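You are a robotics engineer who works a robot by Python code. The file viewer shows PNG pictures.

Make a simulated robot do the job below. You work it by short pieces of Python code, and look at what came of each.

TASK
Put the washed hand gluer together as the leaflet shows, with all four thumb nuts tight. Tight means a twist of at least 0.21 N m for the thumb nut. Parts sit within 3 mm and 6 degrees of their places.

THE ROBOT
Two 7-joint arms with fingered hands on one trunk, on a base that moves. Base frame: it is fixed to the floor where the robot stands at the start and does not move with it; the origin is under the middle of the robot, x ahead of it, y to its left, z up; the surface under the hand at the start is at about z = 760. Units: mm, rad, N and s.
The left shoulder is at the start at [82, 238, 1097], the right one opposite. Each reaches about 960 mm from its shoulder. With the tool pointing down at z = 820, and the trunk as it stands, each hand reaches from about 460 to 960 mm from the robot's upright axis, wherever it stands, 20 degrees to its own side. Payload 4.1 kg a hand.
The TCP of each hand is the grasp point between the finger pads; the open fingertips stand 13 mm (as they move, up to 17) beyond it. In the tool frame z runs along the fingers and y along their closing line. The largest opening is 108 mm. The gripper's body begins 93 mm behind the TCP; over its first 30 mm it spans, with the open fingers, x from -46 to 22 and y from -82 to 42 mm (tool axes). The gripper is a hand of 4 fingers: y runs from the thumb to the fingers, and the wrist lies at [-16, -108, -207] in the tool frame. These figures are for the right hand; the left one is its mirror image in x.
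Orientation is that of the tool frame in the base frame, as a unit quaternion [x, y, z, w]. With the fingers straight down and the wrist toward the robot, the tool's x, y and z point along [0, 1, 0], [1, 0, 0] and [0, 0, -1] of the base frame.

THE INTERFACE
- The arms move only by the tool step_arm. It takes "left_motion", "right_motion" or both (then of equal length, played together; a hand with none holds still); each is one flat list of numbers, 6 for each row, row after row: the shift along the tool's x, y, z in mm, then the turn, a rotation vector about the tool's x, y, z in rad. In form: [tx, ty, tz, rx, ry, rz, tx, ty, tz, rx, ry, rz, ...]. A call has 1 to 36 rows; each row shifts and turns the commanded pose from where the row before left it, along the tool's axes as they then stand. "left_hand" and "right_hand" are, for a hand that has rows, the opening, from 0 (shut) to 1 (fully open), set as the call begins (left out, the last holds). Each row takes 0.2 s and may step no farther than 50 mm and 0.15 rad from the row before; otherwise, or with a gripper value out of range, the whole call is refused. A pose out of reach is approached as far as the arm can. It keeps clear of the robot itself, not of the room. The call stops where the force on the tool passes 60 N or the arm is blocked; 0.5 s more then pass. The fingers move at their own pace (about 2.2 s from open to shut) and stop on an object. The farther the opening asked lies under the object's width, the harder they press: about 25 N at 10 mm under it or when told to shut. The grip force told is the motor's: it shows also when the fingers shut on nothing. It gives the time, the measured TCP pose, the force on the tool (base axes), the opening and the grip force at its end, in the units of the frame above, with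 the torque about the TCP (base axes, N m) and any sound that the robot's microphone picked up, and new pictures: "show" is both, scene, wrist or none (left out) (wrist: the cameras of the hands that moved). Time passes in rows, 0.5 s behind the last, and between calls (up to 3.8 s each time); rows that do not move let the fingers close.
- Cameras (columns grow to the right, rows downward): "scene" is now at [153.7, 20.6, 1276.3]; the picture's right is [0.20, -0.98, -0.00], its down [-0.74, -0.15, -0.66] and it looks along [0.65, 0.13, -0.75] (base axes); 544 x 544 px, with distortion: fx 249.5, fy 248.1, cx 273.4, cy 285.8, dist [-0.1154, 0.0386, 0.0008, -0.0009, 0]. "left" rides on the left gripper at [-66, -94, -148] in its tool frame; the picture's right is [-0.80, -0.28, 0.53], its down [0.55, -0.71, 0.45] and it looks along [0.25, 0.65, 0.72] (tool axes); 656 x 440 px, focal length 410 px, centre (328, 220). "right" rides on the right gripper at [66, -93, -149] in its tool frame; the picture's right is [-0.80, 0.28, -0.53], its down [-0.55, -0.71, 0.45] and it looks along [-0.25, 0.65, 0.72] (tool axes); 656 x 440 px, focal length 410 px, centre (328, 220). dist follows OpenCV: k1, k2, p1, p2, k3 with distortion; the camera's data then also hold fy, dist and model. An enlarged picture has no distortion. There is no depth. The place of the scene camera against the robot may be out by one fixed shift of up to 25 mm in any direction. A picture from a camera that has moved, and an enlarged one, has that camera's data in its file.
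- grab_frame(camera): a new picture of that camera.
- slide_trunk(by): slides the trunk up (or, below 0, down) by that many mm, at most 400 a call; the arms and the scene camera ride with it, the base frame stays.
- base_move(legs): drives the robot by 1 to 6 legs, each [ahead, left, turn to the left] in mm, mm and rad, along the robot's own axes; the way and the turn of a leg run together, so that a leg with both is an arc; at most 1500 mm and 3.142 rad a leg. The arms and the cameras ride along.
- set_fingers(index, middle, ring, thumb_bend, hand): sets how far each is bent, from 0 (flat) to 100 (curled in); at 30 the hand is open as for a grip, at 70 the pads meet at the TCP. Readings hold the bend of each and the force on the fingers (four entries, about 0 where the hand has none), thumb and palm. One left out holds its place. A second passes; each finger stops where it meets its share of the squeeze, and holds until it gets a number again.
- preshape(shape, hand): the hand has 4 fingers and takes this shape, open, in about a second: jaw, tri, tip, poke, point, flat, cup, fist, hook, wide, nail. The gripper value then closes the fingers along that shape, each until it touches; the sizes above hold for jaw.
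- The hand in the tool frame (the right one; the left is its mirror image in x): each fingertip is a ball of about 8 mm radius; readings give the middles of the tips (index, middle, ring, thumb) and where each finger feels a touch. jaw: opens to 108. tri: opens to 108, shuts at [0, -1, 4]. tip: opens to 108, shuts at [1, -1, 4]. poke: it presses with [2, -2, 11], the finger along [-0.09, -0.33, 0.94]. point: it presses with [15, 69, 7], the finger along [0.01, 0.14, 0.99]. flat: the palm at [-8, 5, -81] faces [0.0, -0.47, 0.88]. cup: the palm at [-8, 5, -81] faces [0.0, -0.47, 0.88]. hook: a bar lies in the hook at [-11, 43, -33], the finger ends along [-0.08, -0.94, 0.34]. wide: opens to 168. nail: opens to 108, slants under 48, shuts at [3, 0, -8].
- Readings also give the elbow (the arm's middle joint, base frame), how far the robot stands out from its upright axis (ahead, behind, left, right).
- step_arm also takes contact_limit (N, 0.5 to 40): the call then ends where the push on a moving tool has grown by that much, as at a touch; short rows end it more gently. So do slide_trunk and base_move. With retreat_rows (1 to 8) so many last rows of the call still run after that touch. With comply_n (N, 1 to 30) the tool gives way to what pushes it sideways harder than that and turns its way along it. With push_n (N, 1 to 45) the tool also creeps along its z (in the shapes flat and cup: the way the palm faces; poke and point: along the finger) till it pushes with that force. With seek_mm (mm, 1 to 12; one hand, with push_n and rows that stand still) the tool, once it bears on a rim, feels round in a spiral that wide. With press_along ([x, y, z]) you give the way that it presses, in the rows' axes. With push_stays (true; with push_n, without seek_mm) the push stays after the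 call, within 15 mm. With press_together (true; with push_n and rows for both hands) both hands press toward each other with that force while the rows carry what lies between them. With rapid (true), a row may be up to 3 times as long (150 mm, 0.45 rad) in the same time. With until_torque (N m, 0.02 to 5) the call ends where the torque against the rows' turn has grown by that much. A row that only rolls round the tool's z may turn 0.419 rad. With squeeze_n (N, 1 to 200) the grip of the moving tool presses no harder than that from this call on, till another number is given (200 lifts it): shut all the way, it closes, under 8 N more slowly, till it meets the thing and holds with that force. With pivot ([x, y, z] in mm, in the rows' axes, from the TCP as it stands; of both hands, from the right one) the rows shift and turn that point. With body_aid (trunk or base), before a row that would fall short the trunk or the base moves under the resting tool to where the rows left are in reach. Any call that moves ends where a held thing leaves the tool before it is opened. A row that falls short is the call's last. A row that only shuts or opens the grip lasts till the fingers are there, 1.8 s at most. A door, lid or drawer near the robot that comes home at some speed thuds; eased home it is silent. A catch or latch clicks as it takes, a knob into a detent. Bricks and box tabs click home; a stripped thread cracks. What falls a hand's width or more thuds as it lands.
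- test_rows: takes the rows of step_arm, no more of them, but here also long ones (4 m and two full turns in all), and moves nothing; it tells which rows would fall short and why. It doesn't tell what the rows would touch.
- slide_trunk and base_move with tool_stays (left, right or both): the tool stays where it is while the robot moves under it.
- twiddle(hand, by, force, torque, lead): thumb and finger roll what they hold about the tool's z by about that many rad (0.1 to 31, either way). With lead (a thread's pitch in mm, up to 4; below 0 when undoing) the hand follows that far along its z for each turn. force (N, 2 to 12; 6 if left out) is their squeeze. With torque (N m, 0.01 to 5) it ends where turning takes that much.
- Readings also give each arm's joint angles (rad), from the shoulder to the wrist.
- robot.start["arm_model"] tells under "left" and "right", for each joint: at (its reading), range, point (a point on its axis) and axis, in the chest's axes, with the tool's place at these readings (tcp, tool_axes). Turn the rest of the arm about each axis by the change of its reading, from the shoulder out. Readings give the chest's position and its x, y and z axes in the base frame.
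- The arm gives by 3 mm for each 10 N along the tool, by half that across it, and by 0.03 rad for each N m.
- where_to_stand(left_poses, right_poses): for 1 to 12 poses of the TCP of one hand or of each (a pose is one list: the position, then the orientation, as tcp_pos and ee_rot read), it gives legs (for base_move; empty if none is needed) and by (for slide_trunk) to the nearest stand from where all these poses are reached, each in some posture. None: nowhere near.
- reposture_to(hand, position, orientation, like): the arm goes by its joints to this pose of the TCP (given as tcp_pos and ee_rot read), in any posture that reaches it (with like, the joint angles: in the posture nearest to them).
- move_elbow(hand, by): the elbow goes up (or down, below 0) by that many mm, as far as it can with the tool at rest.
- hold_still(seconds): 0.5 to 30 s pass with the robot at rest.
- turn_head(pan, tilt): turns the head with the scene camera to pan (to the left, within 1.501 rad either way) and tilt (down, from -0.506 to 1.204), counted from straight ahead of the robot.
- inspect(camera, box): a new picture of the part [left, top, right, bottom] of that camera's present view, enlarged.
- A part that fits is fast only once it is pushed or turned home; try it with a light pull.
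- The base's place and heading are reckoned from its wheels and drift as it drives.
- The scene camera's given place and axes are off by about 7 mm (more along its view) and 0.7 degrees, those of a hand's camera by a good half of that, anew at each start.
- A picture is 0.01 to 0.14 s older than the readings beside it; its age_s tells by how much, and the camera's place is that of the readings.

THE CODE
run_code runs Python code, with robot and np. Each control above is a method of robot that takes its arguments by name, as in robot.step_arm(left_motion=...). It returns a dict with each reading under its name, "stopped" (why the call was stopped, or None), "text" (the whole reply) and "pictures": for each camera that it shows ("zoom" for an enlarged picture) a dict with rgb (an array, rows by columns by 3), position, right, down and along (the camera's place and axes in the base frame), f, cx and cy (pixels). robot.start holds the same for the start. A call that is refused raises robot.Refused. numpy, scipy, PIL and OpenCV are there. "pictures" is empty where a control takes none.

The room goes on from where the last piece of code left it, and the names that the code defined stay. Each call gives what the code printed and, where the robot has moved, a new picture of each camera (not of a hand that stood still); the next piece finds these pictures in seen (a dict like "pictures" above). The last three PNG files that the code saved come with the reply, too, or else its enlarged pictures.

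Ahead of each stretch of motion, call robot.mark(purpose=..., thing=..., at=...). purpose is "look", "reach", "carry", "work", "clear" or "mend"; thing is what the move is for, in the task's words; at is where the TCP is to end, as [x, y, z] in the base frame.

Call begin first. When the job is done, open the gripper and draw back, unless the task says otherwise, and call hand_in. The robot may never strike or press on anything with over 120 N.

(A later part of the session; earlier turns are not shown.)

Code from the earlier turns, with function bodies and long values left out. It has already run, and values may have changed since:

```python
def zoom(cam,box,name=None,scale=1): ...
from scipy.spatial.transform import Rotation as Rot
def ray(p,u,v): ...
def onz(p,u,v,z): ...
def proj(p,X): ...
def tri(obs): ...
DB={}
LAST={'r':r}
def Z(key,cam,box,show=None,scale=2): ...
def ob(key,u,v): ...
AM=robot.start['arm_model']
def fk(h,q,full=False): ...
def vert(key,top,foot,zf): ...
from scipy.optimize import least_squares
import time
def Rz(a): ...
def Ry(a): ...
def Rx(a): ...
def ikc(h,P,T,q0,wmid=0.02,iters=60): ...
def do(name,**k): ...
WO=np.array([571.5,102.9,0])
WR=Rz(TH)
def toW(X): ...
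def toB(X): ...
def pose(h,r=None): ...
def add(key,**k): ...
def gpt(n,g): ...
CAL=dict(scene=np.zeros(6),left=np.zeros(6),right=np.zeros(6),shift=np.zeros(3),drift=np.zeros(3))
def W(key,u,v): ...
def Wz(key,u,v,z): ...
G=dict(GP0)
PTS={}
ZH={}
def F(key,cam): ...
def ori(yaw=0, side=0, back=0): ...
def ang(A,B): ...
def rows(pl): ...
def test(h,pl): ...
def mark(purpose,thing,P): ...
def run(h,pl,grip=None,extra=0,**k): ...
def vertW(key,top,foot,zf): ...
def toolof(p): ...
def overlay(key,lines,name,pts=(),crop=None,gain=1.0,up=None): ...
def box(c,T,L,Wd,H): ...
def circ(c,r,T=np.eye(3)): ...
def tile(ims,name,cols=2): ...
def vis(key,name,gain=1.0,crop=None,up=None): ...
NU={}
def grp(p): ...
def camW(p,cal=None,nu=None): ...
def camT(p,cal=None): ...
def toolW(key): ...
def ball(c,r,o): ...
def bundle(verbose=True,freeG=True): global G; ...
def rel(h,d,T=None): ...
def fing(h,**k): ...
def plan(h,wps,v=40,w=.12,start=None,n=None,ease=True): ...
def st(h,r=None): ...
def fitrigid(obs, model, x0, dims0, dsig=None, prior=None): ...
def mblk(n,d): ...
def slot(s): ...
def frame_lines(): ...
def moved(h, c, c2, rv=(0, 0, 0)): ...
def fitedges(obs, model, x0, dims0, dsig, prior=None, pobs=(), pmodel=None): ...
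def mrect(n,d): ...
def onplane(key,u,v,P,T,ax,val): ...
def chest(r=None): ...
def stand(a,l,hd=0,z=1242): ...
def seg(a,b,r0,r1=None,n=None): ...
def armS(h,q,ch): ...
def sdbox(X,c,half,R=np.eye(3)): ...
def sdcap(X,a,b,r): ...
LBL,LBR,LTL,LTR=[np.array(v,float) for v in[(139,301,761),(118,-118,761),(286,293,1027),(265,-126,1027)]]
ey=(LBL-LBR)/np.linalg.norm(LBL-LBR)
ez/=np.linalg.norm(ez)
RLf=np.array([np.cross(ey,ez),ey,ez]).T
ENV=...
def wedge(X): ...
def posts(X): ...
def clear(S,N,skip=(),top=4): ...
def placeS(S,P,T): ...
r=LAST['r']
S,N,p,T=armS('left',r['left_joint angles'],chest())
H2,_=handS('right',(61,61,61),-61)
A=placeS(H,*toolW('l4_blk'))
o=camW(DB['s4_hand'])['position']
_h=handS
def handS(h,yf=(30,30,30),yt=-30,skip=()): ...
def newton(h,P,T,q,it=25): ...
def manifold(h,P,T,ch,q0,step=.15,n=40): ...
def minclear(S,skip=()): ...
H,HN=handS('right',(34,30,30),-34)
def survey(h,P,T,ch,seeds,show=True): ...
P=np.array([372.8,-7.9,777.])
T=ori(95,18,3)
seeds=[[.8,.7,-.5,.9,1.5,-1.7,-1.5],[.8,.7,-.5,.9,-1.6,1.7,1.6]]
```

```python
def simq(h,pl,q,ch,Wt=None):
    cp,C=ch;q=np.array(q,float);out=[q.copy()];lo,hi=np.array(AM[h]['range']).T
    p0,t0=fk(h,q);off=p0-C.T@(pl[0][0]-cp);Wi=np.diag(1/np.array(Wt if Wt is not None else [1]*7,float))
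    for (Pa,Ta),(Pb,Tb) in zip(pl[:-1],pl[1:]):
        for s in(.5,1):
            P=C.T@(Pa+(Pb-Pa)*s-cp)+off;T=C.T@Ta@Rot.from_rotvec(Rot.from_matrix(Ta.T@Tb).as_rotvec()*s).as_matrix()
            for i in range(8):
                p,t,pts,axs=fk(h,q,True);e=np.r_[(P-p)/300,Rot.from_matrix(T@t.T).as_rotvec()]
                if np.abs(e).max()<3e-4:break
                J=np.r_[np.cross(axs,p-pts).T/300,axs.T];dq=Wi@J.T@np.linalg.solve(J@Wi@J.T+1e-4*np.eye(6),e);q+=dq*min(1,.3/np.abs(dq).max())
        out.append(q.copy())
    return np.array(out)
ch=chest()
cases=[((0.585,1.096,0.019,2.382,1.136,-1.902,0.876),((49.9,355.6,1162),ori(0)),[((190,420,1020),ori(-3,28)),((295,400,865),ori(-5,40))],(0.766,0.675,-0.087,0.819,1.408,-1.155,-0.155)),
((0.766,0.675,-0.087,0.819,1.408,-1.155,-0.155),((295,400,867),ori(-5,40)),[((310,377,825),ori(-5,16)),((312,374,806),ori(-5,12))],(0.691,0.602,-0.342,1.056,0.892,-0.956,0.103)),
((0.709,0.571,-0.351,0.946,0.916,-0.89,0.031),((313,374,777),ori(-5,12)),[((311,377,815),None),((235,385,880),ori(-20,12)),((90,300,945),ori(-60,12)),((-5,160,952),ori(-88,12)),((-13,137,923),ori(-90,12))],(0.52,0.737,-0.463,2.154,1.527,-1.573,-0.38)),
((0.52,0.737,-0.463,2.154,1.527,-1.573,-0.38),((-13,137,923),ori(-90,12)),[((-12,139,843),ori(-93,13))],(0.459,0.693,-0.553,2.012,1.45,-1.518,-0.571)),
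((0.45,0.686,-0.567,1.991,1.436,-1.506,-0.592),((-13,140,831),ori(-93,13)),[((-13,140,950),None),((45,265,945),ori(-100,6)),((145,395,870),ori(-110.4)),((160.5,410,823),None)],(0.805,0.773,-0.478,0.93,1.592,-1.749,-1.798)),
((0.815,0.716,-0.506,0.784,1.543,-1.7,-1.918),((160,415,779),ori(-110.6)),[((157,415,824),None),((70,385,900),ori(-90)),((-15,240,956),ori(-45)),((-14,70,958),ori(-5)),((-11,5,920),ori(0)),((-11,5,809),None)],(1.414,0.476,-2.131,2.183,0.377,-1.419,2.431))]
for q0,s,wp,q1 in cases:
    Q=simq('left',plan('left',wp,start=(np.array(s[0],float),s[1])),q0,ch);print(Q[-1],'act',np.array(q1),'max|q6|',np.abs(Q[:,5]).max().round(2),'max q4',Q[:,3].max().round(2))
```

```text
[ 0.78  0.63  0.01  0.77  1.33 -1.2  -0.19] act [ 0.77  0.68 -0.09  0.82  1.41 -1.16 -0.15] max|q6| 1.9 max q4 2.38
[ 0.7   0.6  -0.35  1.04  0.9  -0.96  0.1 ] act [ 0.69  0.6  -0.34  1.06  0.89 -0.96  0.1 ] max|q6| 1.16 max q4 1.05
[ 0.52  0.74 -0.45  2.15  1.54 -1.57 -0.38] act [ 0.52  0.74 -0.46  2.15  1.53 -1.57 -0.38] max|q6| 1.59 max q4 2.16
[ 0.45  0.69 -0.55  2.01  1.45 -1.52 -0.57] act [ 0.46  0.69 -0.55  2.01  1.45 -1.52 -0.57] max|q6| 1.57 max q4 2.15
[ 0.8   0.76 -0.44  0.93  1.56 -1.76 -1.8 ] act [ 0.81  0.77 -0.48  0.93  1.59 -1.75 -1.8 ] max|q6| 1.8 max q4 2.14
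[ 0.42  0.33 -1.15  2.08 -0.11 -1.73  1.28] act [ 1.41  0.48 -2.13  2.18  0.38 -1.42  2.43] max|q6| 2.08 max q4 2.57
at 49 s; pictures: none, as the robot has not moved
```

```python
print('base front',Wz('s14f',552,843,250),Wz('s14f',552,843,150),'legs',Wz('s14f',380,800,0),Wz('s14f',727,799,0))
P=np.array([372.8,-7.9,777.])
t0=time.time()
for side,back in((18,4),):
  T=ori(95,side,back)
  for sa in(-440,-400,-360):
    for sl in(0,-100,-200):
        for hd in(0,15,30):
            best=(-99,)
            for z in(1100,1170,1240):
                res=survey('right',P,T,stand(sa,sl,hd,z),[[1.4,.65,-2.,1.2,0,.1,1.2]],show=False)[0]
                for x in res:
                    if x[0]>best[0] and x[1]>.15 and x[2][3]>.75:best=(x[0],z,x[2],sum(y[0]>12 for y in res))
            if best[0]>5:print(sa,sl,hd,best)
print(time.time()-t0)
```

```text
base front [-1083.9   -621.19   250.  ] [-1147.59  -674.97   150.  ] legs [-1169.71  -295.53     0.  ] [-1182.6  -1298.94     0.  ]
-440 0 15 (np.float64(27.298897578084905), 1100, array([ 1.33,  0.88, -1.82,  1.02, -0.3 ,  0.63,  1.27]), np.int64(11))
-440 0 30 (np.float64(27.218656950811123), 1240, array([ 0.71,  1.01, -1.15,  0.94, -0.72,  0.64,  1.26]), np.int64(19))
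-440 -100 15 (np.float64(27.427883896623655), 1100, array([ 1.44,  0.68, -1.98,  0.93, -0.12,  0.56,  1.29]), np.int64(10))
-440 -100 30 (np.float64(27.245140185163848), 1170, array([ 1.12,  1.03, -1.71,  1.11, -0.34,  0.43,  1.3 ]), np.int64(11))
-440 -200 15 (np.float64(26.074686930693815), 1100, array([ 1.58,  0.39, -2.38,  0.79,  0.47,  0.55,  1.11]), np.int64(9))
-440 -200 30 (np.float64(26.92349010520934), 1100, array([ 1.47,  0.89, -2.11,  1.16,  0.09,  0.35,  1.22]), np.int64(8))
-400 0 0 (np.float64(27.210129827584126), 1100, array([ 1.42,  0.53, -1.84,  0.86, -0.32,  0.69,  1.3 ]), np.int64(11))
-400 0 15 (np.float64(27.40166252427099), 1170, array([ 1.17,  0.88, -1.7 ,  1.1 , -0.44,  0.52,  1.28]), np.int64(12))
-400 0 30 (np.float64(27.32924748648543), 1170, array([ 0.92,  1.26, -1.52,  1.35, -0.46,  0.42,  1.28]), np.int64(10))
-400 -100 0 (np.float64(26.93238809278239), 1100, array([ 1.55,  0.3 , -2.13,  0.76,  0.07,  0.62,  1.22]), np.int64(13))
-400 -100 15 (np.float64(27.485944497580306), 1170, array([ 1.3 ,  0.69, -1.87,  1.02, -0.26,  0.43,  1.3 ]), np.int64(12))
-400 -100 30 (np.float64(27.245983575000537), 1240, array([ 0.96,  0.98, -1.6 ,  1.15, -0.42,  0.33,  1.27]), np.int64(12))
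-400 -200 15 (np.float64(27.32815192267566), 1100, array([ 1.55,  0.52, -2.13,  1.  ,  0.08,  0.4 ,  1.3 ]), np.int64(7))
-400 -200 30 (np.float64(27.385915239820974), 1170, array([ 1.29,  0.88, -1.94,  1.21, -0.12,  0.23,  1.28]), np.int64(8))
-360 0 0 (np.float64(27.051502846733797), 1170, array([ 1.33,  0.55, -1.85,  1.  , -0.33,  0.53,  1.24]), np.int64(13))
-360 0 15 (np.float64(27.318153692809688), 1240, array([ 1.01,  0.85, -1.59,  1.13, -0.56,  0.44,  1.27]), np.int64(14))
-360 0 30 (np.float64(27.469783123612217), 1170, array([ 0.92,  1.33, -1.57,  1.52, -0.47,  0.31,  1.29]), np.int64(9))
-360 -100 0 (np.float64(27.06830281145494), 1170, array([ 1.42,  0.33, -2.  ,  0.87, -0.13,  0.47,  1.24]), np.int64(13))
-360 -100 15 (np.float64(27.359070527095298), 1240, array([ 1.16,  0.66, -1.79,  1.05, -0.37,  0.33,  1.28]), np.int64(13))
-360 -100 30 (np.float64(27.11717654134077), 1170, array([ 1.19,  1.15, -1.86,  1.5 , -0.24,  0.15,  1.25]), np.int64(8))
-360 -200 0 (np.float64(27.080741512951306), 1100, array([ 1.64,  0.13, -2.25,  0.81,  0.27,  0.49,  1.24]), np.int64(6))
-360 -200 15 (np.float64(27.451209957360675), 1240, array([ 1.24,  0.42, -1.91,  0.85, -0.2 ,  0.32,  1.29]), np.int64(13))
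-360 -200 30 (np.float64(27.396493938810863), 1100, array([ 1.51,  0.99, -2.11,  1.51, -0.  ,  0.09,  1.28]), np.int64(8))
3.6979401111602783
at 49 s; pictures: none, as the robot has not moved
```

```python
def check(h,pl,q=None,ch=None,hand=None,skip=(),every=1,hskip=('table',)):
    ch=ch or chest();Q=simq(h,pl,LAST['r'][h+'_joint angles'] if q is None else q,ch);lo,hi=np.array(AM[h]['range']).T
    H,HN=hand or handS(h)
    for i,(qq,(P,T)) in enumerate(zip(Q,pl)):
        if i%every and i!=len(pl)-1:continue
        S,N,p,t=armS(h,qq,ch);m=np.minimum(qq-lo,hi-qq)
        print(i,np.round(P),qq,'lim%d %.2f'%(m.argmin()+1,m.min()),'el',np.round(S[5,:3]),clear(S,N,skip,1)[0],clear(placeS(H,P,T),HN,skip+hskip,1)[0],'' if np.linalg.norm(p-P)<8 else 'SHORT')
    return Q
p,T=pose('left')
pl=plan('left',[(p+[0,0,40],None,25),(p+[0,10,130],ori(-5)),((-20,120,975),ori(-30,5)),((-20,330,990),ori(-45,10))])
Q=check('left',pl,hand=handS('left',(46,46,46),-46),every=2)
```

```text
0 [-13.   7. 797.] [ 1.38  0.48 -2.14  2.16  0.33 -1.4   2.44] lim4 0.35 el [ -17.  296. 1186.] (93, 'fore', 'posts') (49, 'ring', 'posts') 
2 [-13.   7. 829.] [ 1.43  0.52 -2.1   2.23  0.39 -1.42  2.43] lim4 0.28 el [ -13.  300. 1210.] (116, 'fore', 'posts') (54, 'ring', 'posts') 
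4 [-13.  10. 894.] [ 1.55  0.59 -2.05  2.36  0.48 -1.42  2.37] lim4 0.15 el [ -13.  312. 1267.] (158, 'wrist', 'posts') (71, 'ring', 'posts') 
6 [-14.  35. 947.] [ 1.64  0.78 -2.06  2.48  0.43 -1.27  2.2 ] lim4 0.04 el [ -34.  367. 1320.] (188, 'wrist', 'posts') (86, 'ring', 'posts') 
8 [-19.  97. 971.] [ 1.65  1.1  -2.15  2.53  0.27 -0.93  1.92] lim4 -0.02 el [ -99.  467. 1346.] (209, 'wrist', 'posts') (50, 'thumb', 'posts') 
10 [-20. 171. 982.] [ 1.7   1.38 -2.27  2.5   0.26 -0.55  1.62] lim4 0.01 el [-183.  535. 1368.] (246, 'wrist', 'posts') (52, 'middle', 'posts') 
12 [-20. 248. 988.] [ 1.92  1.55 -2.56  2.42  0.44 -0.22  1.26] lim3 0.01 el [-249.  560. 1398.] (295, 'wrist', 'posts') (89, 'index', 'posts') 
14 [-20. 316. 990.] [ 2.26  1.51 -3.02  2.27  0.56  0.12  1.05] lim3 -0.46 el [-264.  545. 1443.] (317, 'wrist', 'pages') (143, 'index', 'posts') 
15 [-20. 330. 990.] [ 2.29  1.5  -3.09  2.24  0.55  0.19  1.04] lim3 -0.52 el [-263.  542. 1449.] (309, 'wrist', 'pages') (155, 'index', 'posts')
at 49 s; pictures: none, as the robot has not moved
```

```python
def nearest(h,P,T,ch,like):
    M=manifold(h,np.array(P,float),T,ch,like,step=.08,n=25)
    return min(M,key=lambda q:np.linalg.norm(q-like))
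def checkj(h,q0,q1,ch=None,hand=None,n=10,skip=()):
    ch=ch or chest();H,HN=hand or handS(h)
    for s in np.linspace(0,1,n+1):
        q=np.array(q0)+(np.array(q1)-q0)*s;S,N,p,t=armS(h,q,ch)
        print('%.1f'%s,np.round(p),'z',np.round(t[:,2],1),'el',np.round(S[5,:3]),clear(S,N,skip,1)[0],clear(placeS(H,p,t),HN,skip,1)[0])
def repost(h,P,T,like):
    r=do('reposture_to',hand=h,position=[float(v) for v in toB(P)],orientation=[float(v) for v in Rot.from_matrix(WR@T).as_quat()],like=[float(v) for v in like]);st(h,r)
    print('   err',pose(h)[0]-P,np.degrees(ang(pose(h)[1],T)));return r
p,T=pose('left')
pl=plan('left',[(p+[0,0,40],None,25),(p+[0,8,135],None)])
Q=simq('left',pl,LAST['r']['left_joint angles'],chest())
PK=np.array([20,330,1010.]);TK=ori(-25,20)
q1=nearest('left',PK,TK,chest(),np.array([.65,.9,-.4,1.9,1.3,-1.6,.4]));print(Q[-1],q1)
checkj('left',Q[-1],q1,hand=handS('left',(46,46,46),-46))
```

```text
[ 1.61  0.64 -1.99  2.43  0.57 -1.45  2.39] [ 0.15  0.94  0.14  2.25  1.37 -1.46  0.35]
0.0 [-13.  15. 934.] z [-0. -0. -1.] el [ -16.  321. 1295.] (190, 'wrist', 'posts') (92, 'ring', 'posts')
0.1 [-22.  -8. 940.] z [-0.1 -0.1 -1. ] el [ -22.  345. 1250.] (202, 'wrist', 'posts') (98, 'index', 'posts')
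0.2 [-23. -18. 952.] z [-0.2 -0.1 -1. ] el [ -34.  369. 1207.] (209, 'fore', 'posts') (87, 'index', 'posts')
0.3 [-15. -15. 966.] z [-0.3 -0.1 -1. ] el [ -53.  394. 1167.] (208, 'fore', 'posts') (92, 'index', 'posts')
0.4 [ -2.   2. 979.] z [-0.3 -0.2 -0.9] el [ -78.  419. 1130.] (209, 'fore', 'posts') (111, 'index', 'posts')
0.5 [ 13.  32. 990.] z [-0.3 -0.2 -0.9] el [-110.  443. 1099.] (214, 'fore', 'posts') (110, 'ring', 'posts')
0.6 [ 28.  75. 997.] z [-0.3 -0.3 -0.9] el [-146.  467. 1072.] (226, 'fore', 'posts') (92, 'ring', 'posts')
0.7 [  38.  129. 1001.] z [-0.3 -0.3 -0.9] el [-187.  489. 1051.] (233, 'elbow', 'table') (83, 'thumb', 'posts')
0.8 [  41.  192. 1003.] z [-0.3 -0.3 -0.9] el [-232.  510. 1037.] (219, 'elbow', 'table') (94, 'index', 'posts')
0.9 [  35.  260. 1005.] z [-0.2 -0.3 -0.9] el [-279.  528. 1030.] (212, 'elbow', 'table') (125, 'index', 'posts')
1.0 [  20.  330. 1010.] z [-0.1 -0.3 -0.9] el [-327.  544. 1030.] (212, 'elbow', 'table') (169, 'ring', 'leaflet')
at 49 s; pictures: none, as the robot has not moved
```

```python
mark('clear','tray',PK)
p,T=pose('left')
pl=[(p,T)]*3+plan('left',[(p+[0,0,40],None,20),(p+[0,8,135],None)])
r=run('left',pl,grip=0.74)
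r=repost('left',PK,TK,q1)
Z('s15','scene',[205,260,335,370]);
Lb=box([G['gx'],G['gy'],G['zb']],Rz(np.pi/2+G['gyaw']),215.6,59,28)+frame_lines()
overlay('s15',Lb,'a.png');
print('base front',Wz('s14f',276,421.5,250),Wz('s14f',276,421.5,150),'legs',Wz('s14f',190,400,0),Wz('s14f',363,399,0))
```

```text
left t 52.3 P [-12.17  14.95 932.5 ] F [-0.26 -0.32  0.1 ] M [ 0.04 -0.02 -0.03] w 82.4 grip 0.1 ff [0.1, 0.0, 0.1, 0.0, 0.0, 0.1]
   q [1.597, 0.641, -1.998, 2.426, 0.553, -1.454, 2.393] elbow [ -18.9   323.92 1292.6 ] chest z 1246.2
   err [0.36 0.2  0.4 ] rot deg [-0.32  0.07 -0.16]
    ["left joints allow a turn about the tool's z of: [6.283, -0.873]"]
left t 56.5 P [  19.96  329.93 1010.2 ] F [-0.17 -0.36 -0.5 ] M [ 0.01 -0.03  0.03] w 82.4 grip 0.1 ff [0.0, 0.0, 0.0, 0.1, 0.0, 0.0]
   q [0.147, 0.979, 0.131, 2.264, 1.389, -1.429, 0.365] elbow [-333.04  553.45 1039.8 ] chest z 1241.0
   err [-0.04 -0.07  0.2 ] 0.23226495455419108
base front [-220.13   -8.13  250.  ] [-209.53   -9.19  150.  ] legs [-88.16 449.62   0.  ] [ -94.91 -482.27    0.  ]
at 56 s; pictures: scene, left, a.png
```

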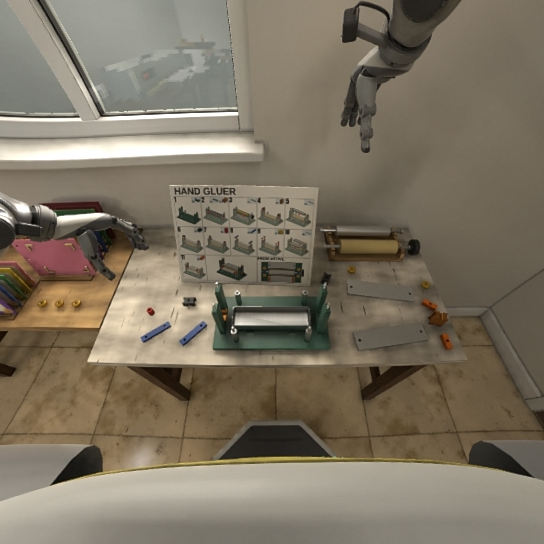

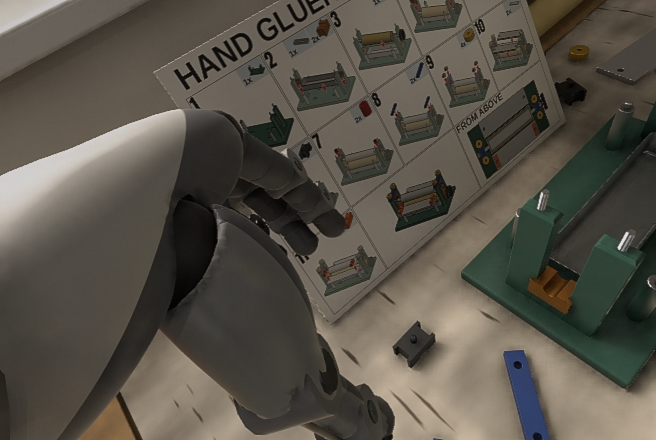

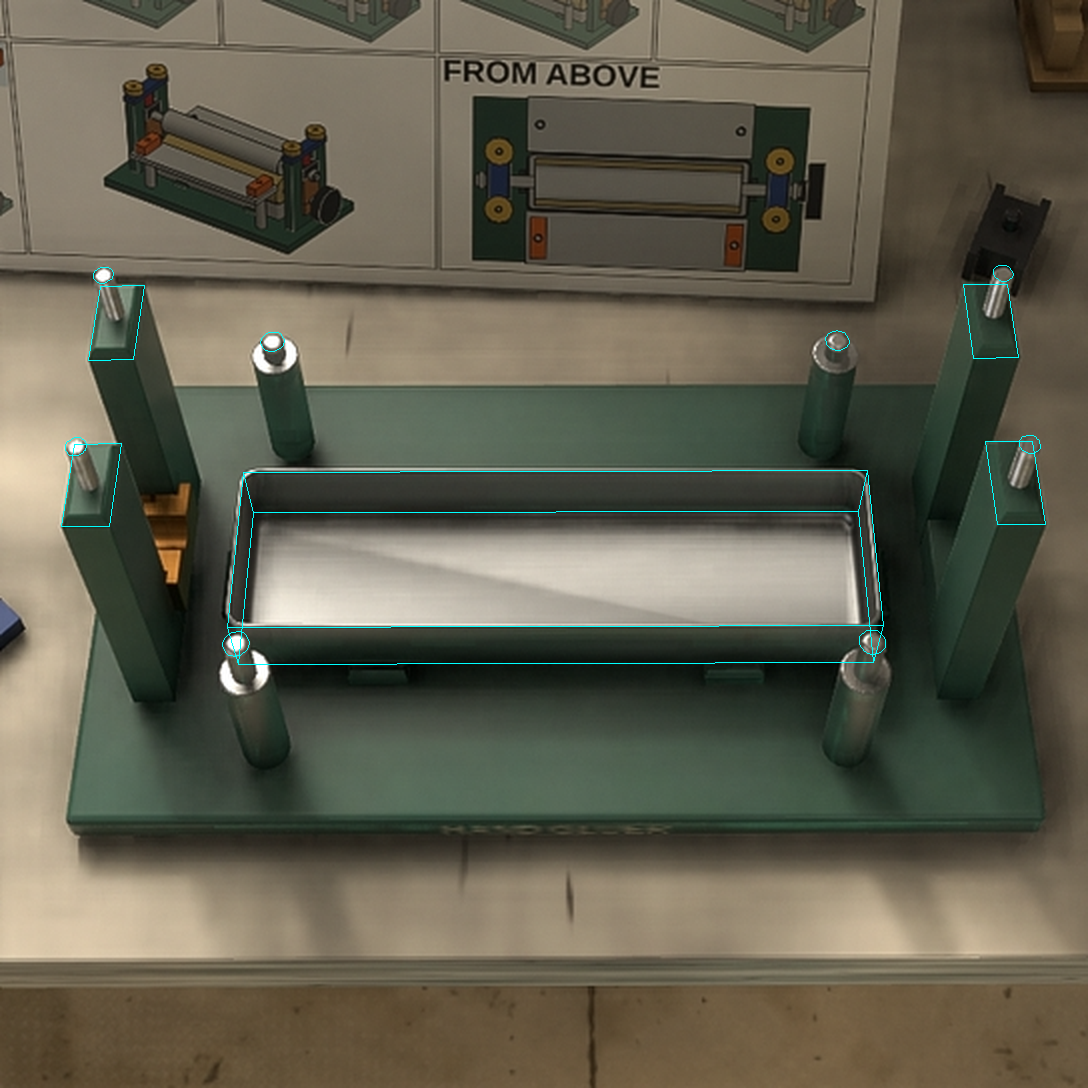

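```python
add('s15',stud_LB=(103,274),stud_LF=(76,446),stud_RB=(1003,273),stud_RF=(1029,444),pin_LB=(272,341),pin_RB=(837,340),pin_LF=(236,642),pin_RF=(872,641))
print(LAST['r']['robot x, y, heading'],toW([132.7,-99.8,0]))
chR=stand(-435,0,30,1241)
Pg=np.array([372.8,-7.9,777.]);Tg=ori(95,18,4)
res=survey('right',Pg,Tg,chR,[[.7,1.,-1.15,.95,-.7,.64,1.26]],show=False)[0]
for x in res:print(int(x[0]),round(x[1],2),x[2],x[3])
```

```text
[132.7, -99.8, 0.426] [-483.35   -0.84    0.  ]
-5 0.09 [ 1.37  0.98 -2.48  1.33  1.16  0.5   0.09] [ 141.72 -215.05 1241.42]
2 0.22 [ 1.3   1.03 -2.35  1.31  1.    0.45  0.18] [ 137.32 -236.07 1230.23]
10 0.33 [ 1.24  1.06 -2.23  1.29  0.83  0.42  0.29] [ 132.5  -252.61 1218.29]
18 0.44 [ 1.18  1.08 -2.13  1.26  0.65  0.4   0.41] [ 127.59 -265.57 1206.23]
22 0.54 [ 1.12  1.09 -2.02  1.23  0.47  0.4   0.53] [ 122.67 -275.9  1194.16]
22 0.65 [ 1.06  1.1  -1.92  1.19  0.3   0.41  0.66] [ 117.7  -284.27 1182.01]
23 0.75 [ 1.    1.1  -1.81  1.15  0.12  0.43  0.78] [ 112.6  -291.13 1169.6 ]
24 0.87 [ 0.94  1.09 -1.7   1.11 -0.05  0.45  0.9 ] [ 107.28 -296.73 1156.8 ]
25 0.99 [ 0.88  1.09 -1.57  1.07 -0.22  0.49  1.01] [ 101.67 -301.16 1143.48]
25 1.0 [ 0.82  1.07 -1.44  1.03 -0.39  0.53  1.1 ] [  95.71 -304.43 1129.55]
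26 0.97 [ 0.76  1.05 -1.3   1.   -0.55  0.57  1.19] [  89.35 -306.43 1114.95]
27 0.94 [ 0.71  1.02 -1.15  0.97 -0.72  0.63  1.27] [  82.57 -306.99 1099.69]
25 0.91 [ 0.65  0.99 -1.    0.94 -0.88  0.69  1.33] [  75.37 -305.98 1083.85]
21 0.89 [ 0.61  0.94 -0.84  0.92 -1.04  0.75  1.38] [  67.8  -303.09 1067.52]
19 0.87 [ 0.56  0.9  -0.67  0.91 -1.2   0.82  1.41] [  59.93 -298.1  1050.91]
17 0.86 [ 0.53  0.84 -0.51  0.9  -1.35  0.9   1.44] [  51.86 -290.76 1034.29]
16 0.85 [ 0.5   0.78 -0.34  0.89 -1.51  0.97  1.45] [  43.75 -280.9  1018.  ]
16 0.85 [ 0.48  0.71 -0.17  0.89 -1.66  1.05  1.45] [  35.78 -268.37 1002.47]
17 0.86 [ 0.47  0.64 -0.01  0.89 -1.81  1.13  1.43] [  28.16 -253.14  988.14]
19 0.79 [ 0.47  0.57  0.16  0.9  -1.96  1.21  1.41] [  21.12 -235.27  975.51]
21 0.72 [ 0.48  0.49  0.32  0.92 -2.11  1.29  1.38] [  14.91 -214.92  965.07]
17 0.6 [ 0.5   0.42  0.48  0.94 -2.26  1.37  1.33] [   9.78 -192.42  957.3 ]
-3 0.45 [ 0.53  0.35  0.64  0.96 -2.41  1.44  1.28] [   5.96 -168.18  952.62]
-18 0.31 [ 0.57  0.28  0.8   0.99 -2.56  1.5   1.21] [   3.66 -142.75  951.4 ]
-17 0.16 [ 0.62  0.21  0.96  1.02 -2.7   1.55  1.14] [   3.07 -116.77  953.87]
-20 0.02 [ 0.67  0.16  1.12  1.05 -2.85  1.6   1.06] [  4.3  -90.94 960.19]
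at 56 s; pictures: none, as the robot has not moved
```

```python
qs=np.array([0.76,1.05,-1.3,1.,-0.55,0.57,1.19])
HB=handS('right',(34,25,25),-34)
out=plan('right',[(Pg+[-4,-5,35],None,15),((355,-110,850),None),((330,-210,890),None),((200,-280,900),ori(70,14)),((20,-260,840),ori(20,14)),((0,-250,780),ori(5,14))],start=(Pg,Tg))
Q=check('right',out,q=qs,ch=chR,hand=HB)
```

```text
0 [373.  -8. 777.] [ 0.76  1.05 -1.3   1.   -0.55  0.57  1.19] lim4 0.97 el [  89. -307. 1114.] (27, 'wrist', 'wall') (3, 'ring', 'wall') 
1 [372.  -8. 784.] [ 0.77  1.06 -1.3   1.02 -0.56  0.57  1.2 ] lim4 0.98 el [  90. -310. 1120.] (27, 'wrist', 'wall') (4, 'ring', 'wall') 
2 [371.  -9. 796.] [ 0.78  1.09 -1.31  1.05 -0.57  0.57  1.23] lim4 1.02 el [  90. -316. 1129.] (29, 'wrist', 'wall') (5, 'ring', 'wall') 
3 [369. -12. 810.] [ 0.79  1.13 -1.32  1.1  -0.58  0.56  1.26] lim4 1.06 el [  91. -324. 1141.] (26, 'wrist', 'leaflet') (7, 'ring', 'wall') 
4 [366. -26. 824.] [ 0.79  1.18 -1.31  1.14 -0.58  0.57  1.27] lim4 1.11 el [  87. -338. 1153.] (23, 'wrist', 'leaflet') (10, 'ring', 'wall') 
5 [362. -57. 835.] [ 0.75  1.24 -1.28  1.19 -0.56  0.59  1.23] lim4 1.15 el [  77. -361. 1163.] (36, 'wrist', 'leaflet') (14, 'ring', 'wall') 
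6 [357. -94. 845.] [ 0.69  1.31 -1.24  1.22 -0.52  0.62  1.18] lim4 1.18 el [  63. -384. 1174.] (42, 'wrist', 'wall') (19, 'ring', 'wall') 
7 [ 351. -130.  858.] [ 0.63  1.38 -1.2   1.25 -0.48  0.65  1.14] lim2 1.19 el [  49. -407. 1188.] (47, 'wrist', 'wall') (25, 'ring', 'wall') 
8 [ 345. -165.  874.] [ 0.58  1.45 -1.16  1.28 -0.44  0.69  1.09] lim2 1.11 el [  34. -426. 1205.] (54, 'wrist', 'wall') (31, 'ring', 'wall') 
9 [ 334. -201.  888.] [ 0.5   1.52 -1.11  1.32 -0.38  0.72  1.03] lim2 1.04 el [  18. -445. 1222.] (63, 'wrist', 'wall') (42, 'ring', 'wall') 
10 [ 315. -228.  893.] [ 0.4   1.61 -1.08  1.42 -0.31  0.64  1.03] lim2 0.96 el [  -2. -463. 1245.] (90, 'wrist', 'wall') (57, 'thumb', 'silver') 
11 [ 284. -250.  896.] [ 0.25  1.72 -1.02  1.59 -0.19  0.49  1.01] lim2 0.85 el [ -26. -479. 1277.] (129, 'wrist', 'wall') (60, 'thumb', 'yellow') 
12 [ 249. -268.  899.] [ 0.02  1.82 -0.9   1.78  0.06  0.33  0.85] lim4 0.74 el [ -47. -487. 1312.] (170, 'wrist', 'wall') (57, 'index', 'yellow') 
13 [ 213. -279.  900.] [-0.22  1.96 -0.7   2.08  1.11  0.11 -0.05] lim4 0.43 el [ -53. -475. 1364.] (211, 'wrist', 'wall') (65, 'index', 'yellow') 
14 [ 183. -280.  900.] [-0.58  2.13 -0.32  2.17  2.19  0.19 -0.87] lim4 0.34 el [ -32. -434. 1409.] (233, 'wrist', 'leaflet') (74, 'middle', 'yellow') 
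15 [ 155. -279.  897.] [-0.69  2.24 -0.3   2.27  2.39  0.39 -0.93] lim4 0.25 el [ -14. -402. 1429.] (222, 'wrist', 'posts') (85, 'ring', 'yellow') 
16 [ 126. -277.  891.] [-0.77  2.29 -0.26  2.35  2.56  0.55 -0.98] lim4 0.16 el [  -3. -386. 1432.] (209, 'wrist', 'posts') (98, 'ring', 'yellow') 
17 [  99. -274.  884.] [-0.86  2.29 -0.19  2.42  2.71  0.69 -1.03] lim4 0.10 el [   5. -381. 1424.] (197, 'wrist', 'posts') (114, 'ring', 'yellow') 
18 [  73. -270.  875.] [-0.98  2.26 -0.07  2.47  2.86  0.82 -1.09] lim5 0.01 el [  10. -388. 1407.] (185, 'wrist', 'posts') (103, 'index', 'posts') 
19 [  51. -267.  864.] [-1.16  2.21  0.13  2.49  2.98  0.95 -1.15] lim5 -0.12 el [  11. -403. 1382.] (169, 'wrist', 'posts') (91, 'index', 'posts') 
20 [  32. -263.  852.] [-1.43  2.22  0.38  2.5   3.05  1.1  -1.11] lim1 -0.28 el [  22. -401. 1355.] (150, 'wrist', 'posts') (82, 'index', 'posts') 
21 [  18. -260.  838.] [-1.63  2.31  0.54  2.5   3.1   1.25 -1.  ] lim1 -0.48 el [  44. -379. 1328.] (127, 'wrist', 'posts') (76, 'index', 'posts') 
22 [   8. -255.  814.] [-1.79  2.42  0.66  2.45  3.17  1.36 -0.87] lim1 -0.64 el [  65. -352. 1291.] (96, 'wrist', 'posts') (67, 'cam', 'posts') 
23 [   2. -252.  791.] [-1.9   2.51  0.73  2.39  3.22  1.42 -0.78] lim1 -0.75 el [  74. -333. 1260.] (67, 'wrist', 'posts') (47, 'cam', 'posts') 
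24 [   0. -250.  780.] [-1.94  2.54  0.77  2.36  3.25  1.44 -0.75] lim1 -0.79 el [  77. -325. 1246.] (54, 'wrist', 'posts') (39, 'cam', 'posts')
at 56 s; pictures: none, as the robot has not moved
```

```python
qs=np.array([0.85,1.08,-1.5,1.05,-0.3,0.51,1.05]);qs=nearest('right',Pg,Tg,chR,qs)
out=plan('right',[(Pg+[0,-5,35],None,15),((358,-110,850),None),((325,-215,890),None)],start=(Pg,Tg))
Q=simq('right',out,qs,chR);qE=Q[-1];print(qs,qE)
ch0=chest();cp,C=ch0
PE0=C@chR[1].T@(out[-1][0]-chR[0])+cp;TE0=C@chR[1].T@Tg;print(PE0)
checkj('right',LAST['r']['right_joint angles'],qE,hand=handS('right',(61,61,61),-61))
for s in np.linspace(0,1,6):
    c=stand(-483.35+48.35*s,-.8,30*s-.3*(1-s),1241);o=[]
    for h,q in(('right',qE),('left',LAST['r']['left_joint angles'])):
        S,N,p,t=armS(h,q,c);H,HN=handS(h,(50,50,50),-50);o+=[np.round(p),clear(S,N,top=1)[0],clear(placeS(H,p,t),HN,top=1)[0]]
    print(s,*o)
```

```text
[ 0.85  1.08 -1.51  1.05 -0.3   0.5   1.05] [ 0.64  1.6  -1.37  1.39 -0.17  0.67  0.88]
[  61.96 -573.12  890.56]
0.0 [ 167. -160. 1214.] z [ 0. -0. -1.] el [ -91. -460. 1338.] (261, 'wrist', 'wall') (166, 'index', 'wedge')
0.1 [ 155. -165. 1169.] z [-0.1  0.3 -0.9] el [-105. -484. 1316.] (238, 'wrist', 'wall') (135, 'index', 'leaflet')
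0.2 [ 148. -175. 1136.] z [-0.2  0.6 -0.8] el [-122. -507. 1296.] (225, 'wrist', 'wall') (115, 'index', 'leaflet')
0.3 [ 148. -192. 1109.] z [-0.1  0.8 -0.6] el [-143. -528. 1278.] (222, 'wrist', 'wall') (122, 'index', 'leaflet')
0.4 [ 153. -221. 1084.] z [ 0.2  0.9 -0.4] el [-166. -547. 1264.] (229, 'wrist', 'wall') (142, 'index', 'leaflet')
0.5 [ 159. -262. 1056.] z [ 0.4  0.8 -0.4] el [-190. -564. 1253.] (245, 'wrist', 'wall') (158, 'thumb', 'leaflet')
0.6 [ 161. -314. 1023.] z [ 0.6  0.6 -0.4] el [-216. -579. 1246.] (270, 'wrist', 'wall') (175, 'index', 'yellow')
0.7 [ 153. -375.  987.] z [ 0.8  0.4 -0.5] el [-243. -592. 1243.] (294, 'wrist', 'wall') (166, 'index', 'yellow')
0.8 [ 133. -440.  950.] z [ 0.7  0.2 -0.7] el [-269. -602. 1243.] (277, 'wrist', 'table') (158, 'index', 'table')
0.9 [ 102. -507.  917.] z [ 0.5 -0.  -0.8] el [-295. -610. 1246.] (251, 'wrist', 'table') (138, 'index', 'table')
1.0 [  62. -573.  891.] z [ 0.3 -0.1 -0.9] el [-320. -617. 1253.] (234, 'wrist', 'table') (115, 'thumb', 'table')
0.0 [  64. -570.  890.] (233, 'wrist', 'table') (116, 'thumb', 'table') [  18.  333. 1013.] (221, 'elbow', 'table') (170, 'ring', 'leaflet')
0.2 [ 131. -509.  890.] (233, 'wrist', 'table') (105, 'ring', 'rack') [ -11.  384. 1013.] (221, 'elbow', 'table') (212, 'middle', 'leaflet')
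0.4 [ 191. -442.  890.] (233, 'wrist', 'table') (65, 'middle', 'yellow') [ -44.  431. 1013.] (221, 'elbow', 'table') (193, 'ring', 'pages')
0.6000000000000001 [ 244. -371.  890.] (178, 'wrist', 'wall') (50, 'thumb', 'yellow') [ -82.  472. 1013.] (221, 'elbow', 'table') (195, 'ring', 'pages')
0.8 [ 288. -295.  890.] (121, 'wrist', 'wall') (54, 'index', 'yellow') [-125.  509. 1013.] (221, 'elbow', 'table') (220, 'ring', 'pages')
1.0 [ 325. -216.  890.] (72, 'wrist', 'wall') (52, 'thumb', 'silver') [-171.  540. 1013.] (221, 'elbow', 'table') (236, 'ring', 'table')
at 56 s; pictures: none, as the robot has not moved
```

```python
mark('reach','second low bearing block',Pg)
r=do('preshape',shape='tip',hand='right');print(r['right_fingertips'],r['right_bend'],r['right_width'])
Z('tipshape','scene',[320,0,470,165],'a.png')
r=repost('right',PE0,TE0,qE)
```

```text
[[0.8, 61.9, 3.6], [-10.4, -3.7, -48.3], [-27.9, -7.6, -55.6], [-6.2, -61.2, 2.1]] [30.0, 92.0, 92.0, 31.0] 106.0
right t 61.6 P [  61.23 -573.2   891.2 ] F [ 0.5  -0.34  0.5 ] M [ 0.   -0.02  0.02] w 103.8 grip 0.0 ff [0.0, 0.0, 0.0, 0.0, 0.0, 0.1]
   q [0.625, 1.611, -1.346, 1.41, -0.187, 0.67, 0.888] elbow [-322.52 -619.29 1254.5 ] chest z 1237.0
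   err [-0.73 -0.08  0.64] 0.10318663863119894
at 62 s; pictures: scene, right, a.png
```

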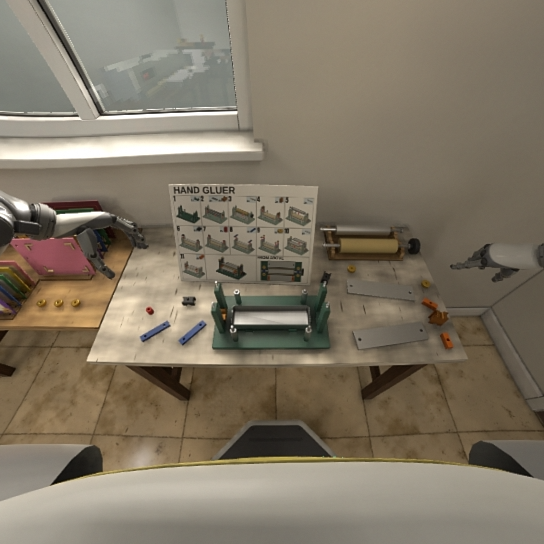

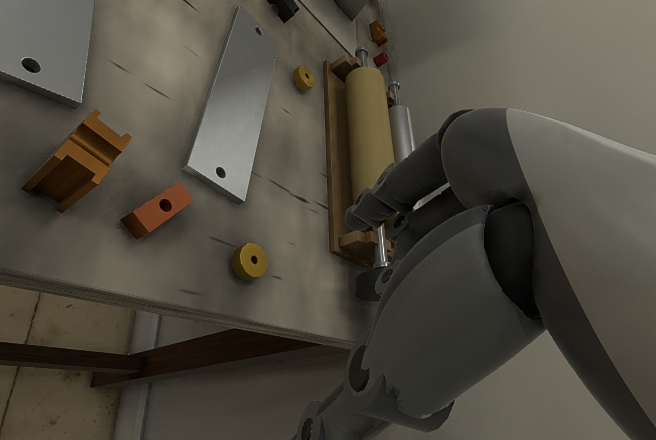

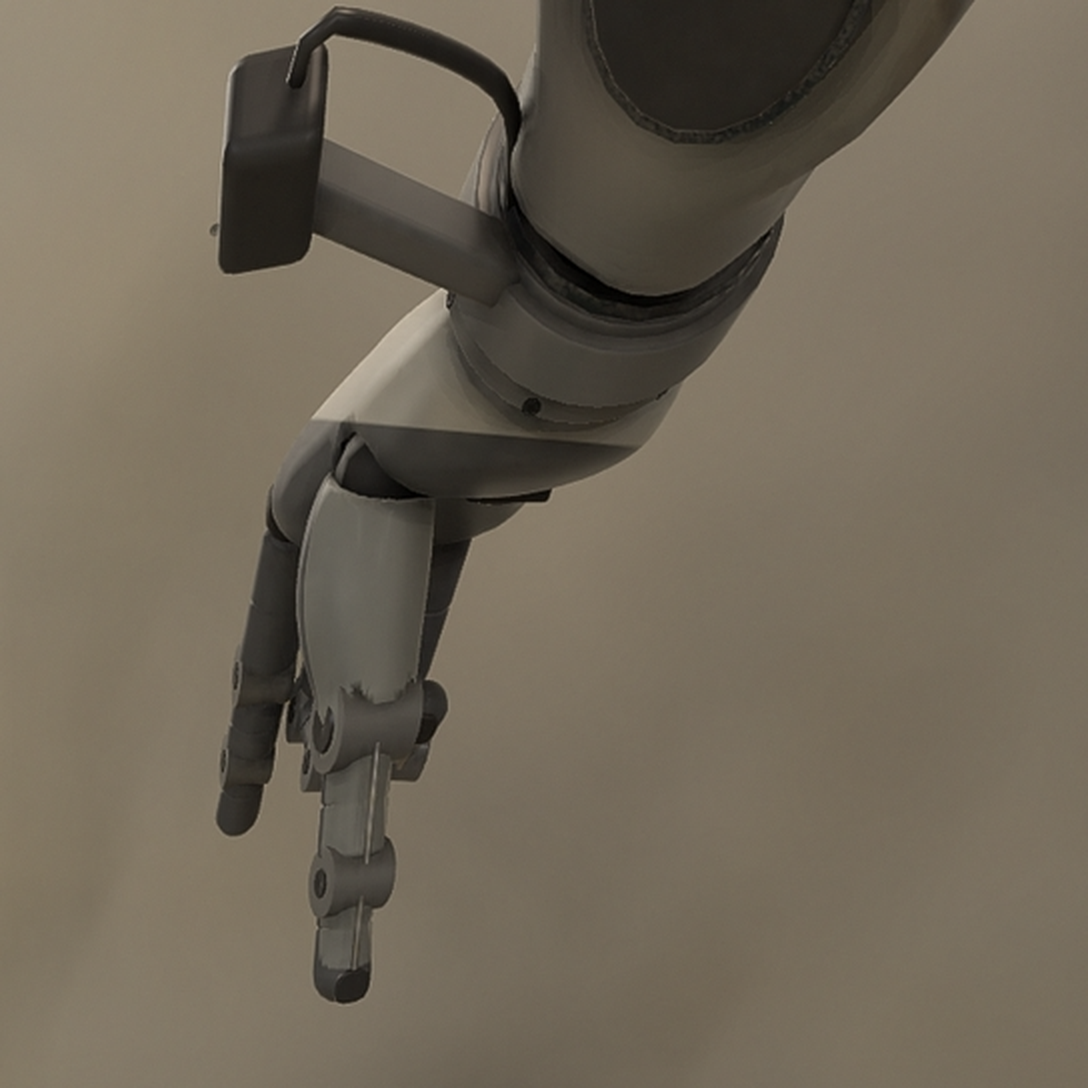

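```python
F('r16','right')
Z('r16a','right',[235,0,445,130],'a.png',1.6);Z('r16b','right',[0,20,330,300],'b.png',1.6);Z('r16c','right',[300,130,480,330],'c.png',1.6);
```

```text
at 62 s; pictures: a.png, b.png, c.png
```

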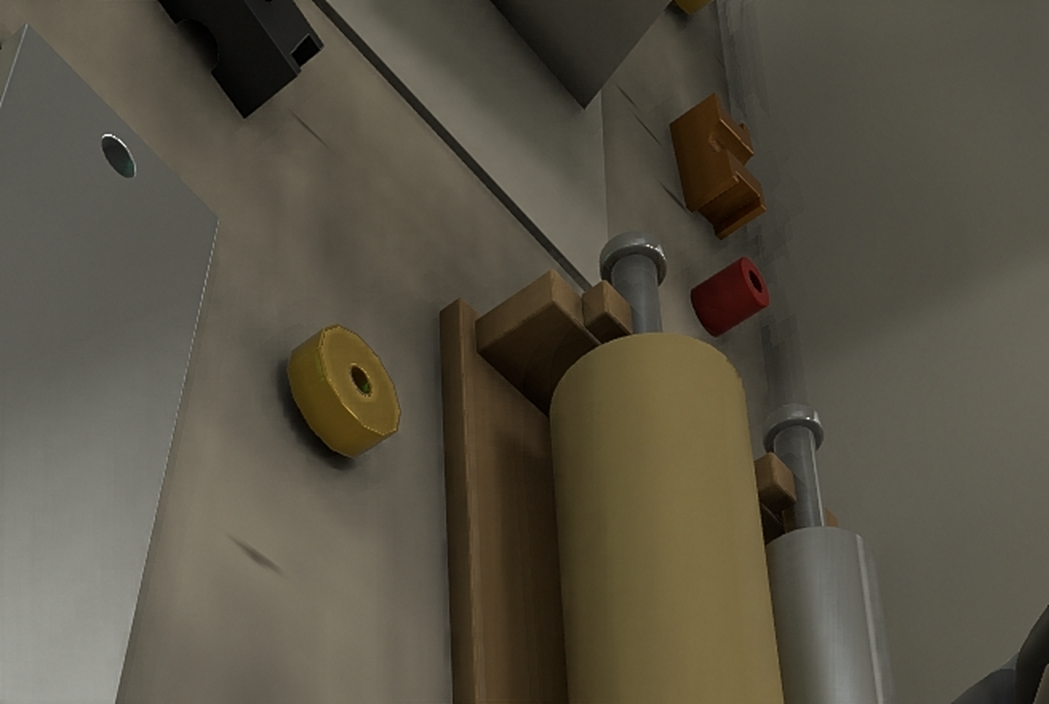

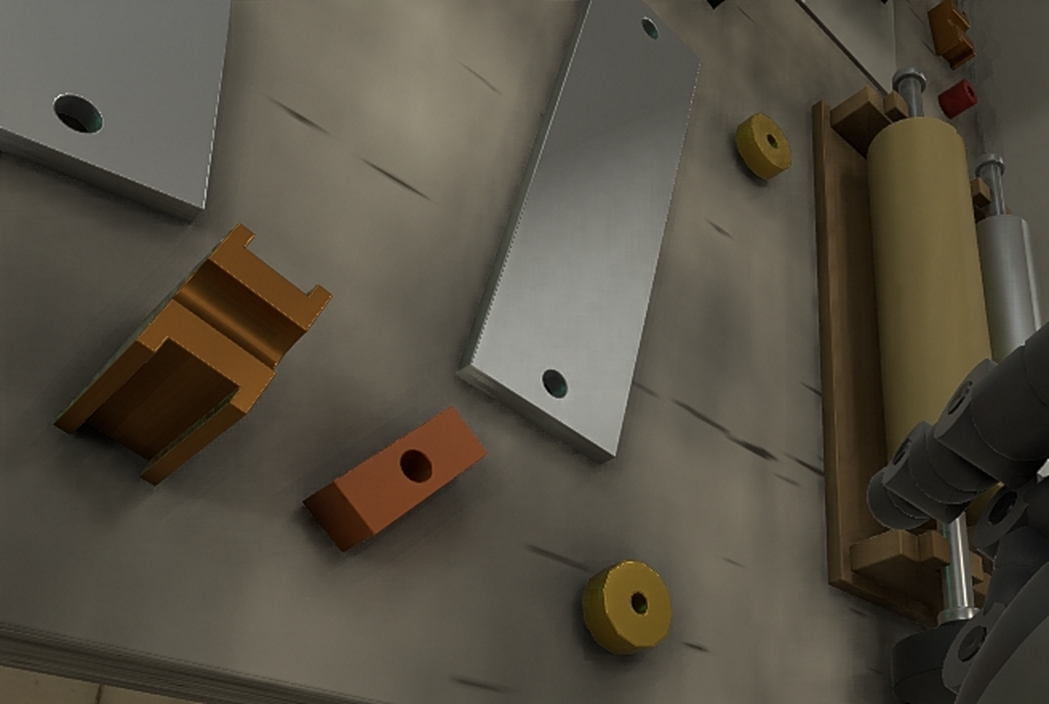

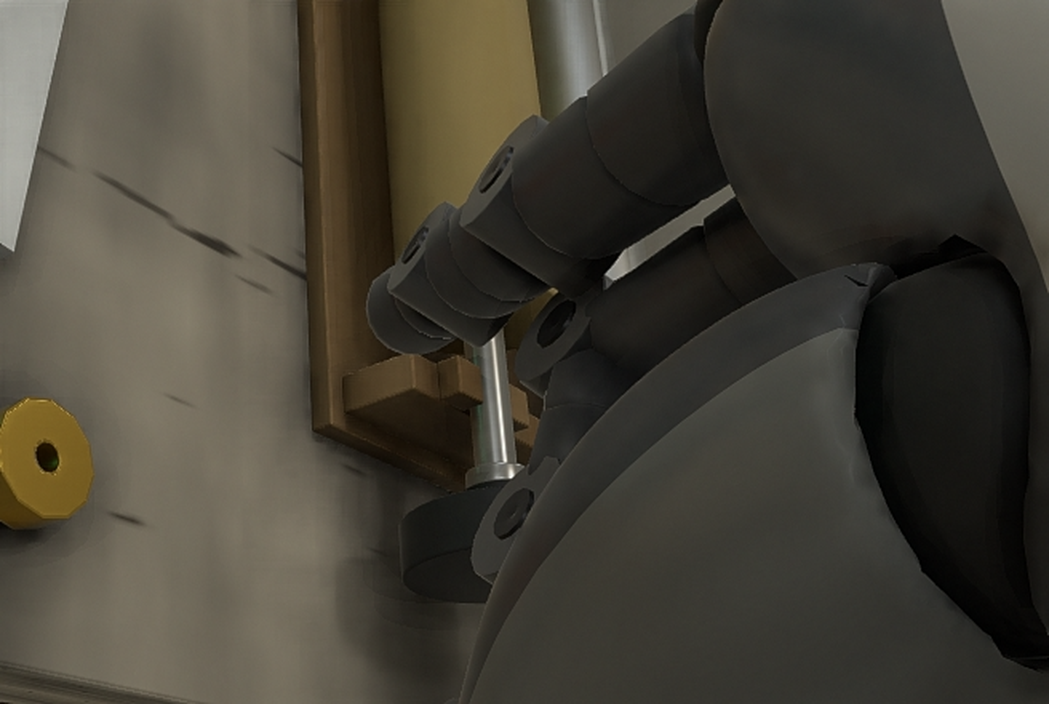

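```python
WO0,WR0=WO.copy(),WR.copy();STANDS={1:(WO0,WR0)};SID=1
for p in DB.values():p['stand']=1
def _tag(p,cam,scale):
    p['cam']=cam;p['scale']=scale;p['stand']=SID;p['state']={k:v for k,v in LAST['r'].items() if k not in('pictures','text')};return p
def Z(key,cam,box,show=None,scale=None,gain=1.0):
    scale=scale or (2 if cam=='scene' else 1.6)
    DB[key]=p=_tag(robot.inspect(camera=cam,box=[int(b) for b in box])['pictures']['zoom'],cam,scale)
    if show:overlay(key,[],show,gain=gain)
    return p
def F(key,cam):
    DB[key]=p=_tag(robot.grab_frame(camera=cam)['pictures'][cam],cam,1);return p
def camW(p,cal=None,nu=None):
    cal=cal or CAL;c=cal[p['cam']]
    if '_M' not in p:
        M=np.array([p['right'],p['down'],p['along']],float).T;U,_,Vt=np.linalg.svd(M);p['_M']=U@Vt
    M=p['_M'];n=(NU if nu is None else nu).get(grp(p),np.zeros(6))
    o=np.array(p['position'],float)+M@c[3:];M=M@Rot.from_rotvec(c[:3]+n[:3]).as_matrix()
    hd=p['state']['robot x, y, heading'][2]
    if p['cam']=='scene':o=o+Rz(hd)@cal['shift']
    if hd<.2 and p['stand']==1:
        d=cal['drift'];o=Rz(d[2])@o+[d[0],d[1],0];M=Rz(d[2])@M
    wo,wr=STANDS[p['stand']];M=wr.T@M;o=wr.T@(o-wo)+n[3:]
    q={k:v for k,v in p.items() if k in('f','fy','cx','cy','dist','cam')};q.update(position=o,right=M[:,0],down=M[:,1],along=M[:,2]);return q
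def ZA(key,cam,X,size,show=None,gain=1.0):
    c=camW(F('_',cam));u,v=proj(c,X);w,h=(size,size) if cam=='scene' else (size*1.49,size);Wd,Hh=(544,544) if cam=='scene' else(656,440)
    x0=np.clip(u-w/2,0,Wd-w);y0=np.clip(v-h/2,0,Hh-h);return Z(key,cam,[x0,y0,x0+w,y0+h],show,gain=gain)
def drive(legs):
    global SID
    r=do('base_move',legs=legs);SID=max(STANDS)+1;STANDS[SID]=(WO.copy(),WR.copy())
    x,y,h=r['robot x, y, heading'];print('robot at',toW([x,y,0]),np.degrees(np.arctan2((WR.T@Rz(h))[1,0],(WR.T@Rz(h))[0,0])));return r
def reloc(obs):
    global WO,WR
    wo,wr=STANDS[SID];x,y,_=LAST['r']['robot x, y, heading'];c=wr.T@(np.array([x,y,0])-wo);gs=sorted({grp(DB[o[0]]) for o in obs})
    sig=np.array([[.0007]*3+[.6]*3 if g[0]=='scene' else [.002]*3+[1.]*3 for g in gs])
    def setw(d):
        r2=wr@Rz(-d[2]);STANDS[SID]=(wo+wr@c-r2@(c+[d[0],d[1],0]),r2)
    def res(z):
        setw(z[:3]);nu=dict(zip(gs,z[3:].reshape(-1,6)));o=[]
        for k,n,u,v in obs:
            X=gpt(n,G);X=PTS[n] if X is None else X;p,a,b=ob(k,u,v);q,d=ray(camW(p,None,nu),a,b);e=X-q;o+=list((e-d*(e@d))/.45)
        return np.r_[o,z[:3]/[5,5,.01],z[3:]/sig.ravel()]
    s=least_squares(res,np.zeros(3+6*len(gs)),x_scale='jac');setw(s.x);WO,WR=STANDS[SID];NU.update(zip(gs,s.x[3:].reshape(-1,6)))
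    print('drift',s.x[:2],np.degrees(s.x[2]),'res',np.linalg.norm(s.fun[:3*len(obs)].reshape(-1,3),axis=1)*.45)
add('r16a',p1a=(119,156),nut1=(360,380),rackFL=(440,313),red2=(756,282),low2FRb=(687,208),low2BRb=(721,239),low2FLb=(669,123))
add('r16b',p1b=(555,383),p2b=(78,113),or1=(416,465),nut2=(639,602),rackFR=(830,585))
add('s3_right',p2b=(637,672));add('s3_roll',rackFR=(806,636));add('l4_far',low2FLb=(1006,366))
ZH.update(low2FRb=0,low2BRb=0,low2FLb=0,red2=18,rackFR=0)
bundle(1)
for n in('red2','low2FRb','low2BRb','low2FLb','red1'):print(n,PTS[n])
print('wedge',Wz('r16a',585,108,763),'tallR',[Wz('r16b',u,v,760) for u,v in[(53,422),(74,433),(155,485)]])
```

```text
scene [ 1.16  3.22  3.66 -1.44  1.69 -2.74] +- [1.17 1.23 1.25 1.4  3.08 3.84]
left [ 7.85  1.4  -2.6  -5.9   0.81 -1.16] +- [1.46 1.41 1.57 0.72 0.77 0.93]
right [ 7.48 -0.03  5.35 -2.92 -1.08  1.94] +- [2.44 2.41 1.99 1.38 1.4  1.33]
shift [-5.93  8.4  -3.76] +- [1.59 1.66 4.89]
drift [-0.44 -0.02 -3.58] +- [1.02 1.23 1.13]
{'gx': -12.3, 'gy': 8.0, 'gyaw': -0.0076, 'zt': 760.0, 'zb': 774.8, 'su': 134.7, 'sv': 30.0, 'sz': 917.3, 'pu': 95.6, 'pv': 58.8, 'pzf': 851.0, 'pzb': 839.4, 'ph': 6.9, 'po': 42.7, 'pi': 14.9, 'pcz': 894.1, 'bz': 794.4, 'sbz': 895.0, 'shz': 831.7} sd [0.64 0.63 0.   0.64 0.95]
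rms 0.24889289600239933
  off ('l0_a', 'picham_LBi', 1018, 253) [ 0.06 -1.24]
  off ('l3_blk', 'lowFRt', 523, 419) [0.11 0.97]
  off ('l4_blk', 'lowFRt', 516, 578) [ 0.06 -0.91]
  off ('l4_blk', 'tallBLb', 443, 283) [0.54 1.01]
red2 [373.94 -71.53 778.05]
low2FRb [365.74 -29.14 760.05]
low2BRb [387.75 -25.08 760.05]
low2FLb [360.02   8.59 760.07]
red1 [ 23.72 373.32 778.61]
wedge [301.2  -43.65 763.  ] tallR [array([ -36.17, -501.61,  760.  ]), array([ -32.06, -502.53,  760.  ]), array([ -14.81, -508.52,  760.  ])]
at 62 s; pictures: none, as the robot has not moved
```

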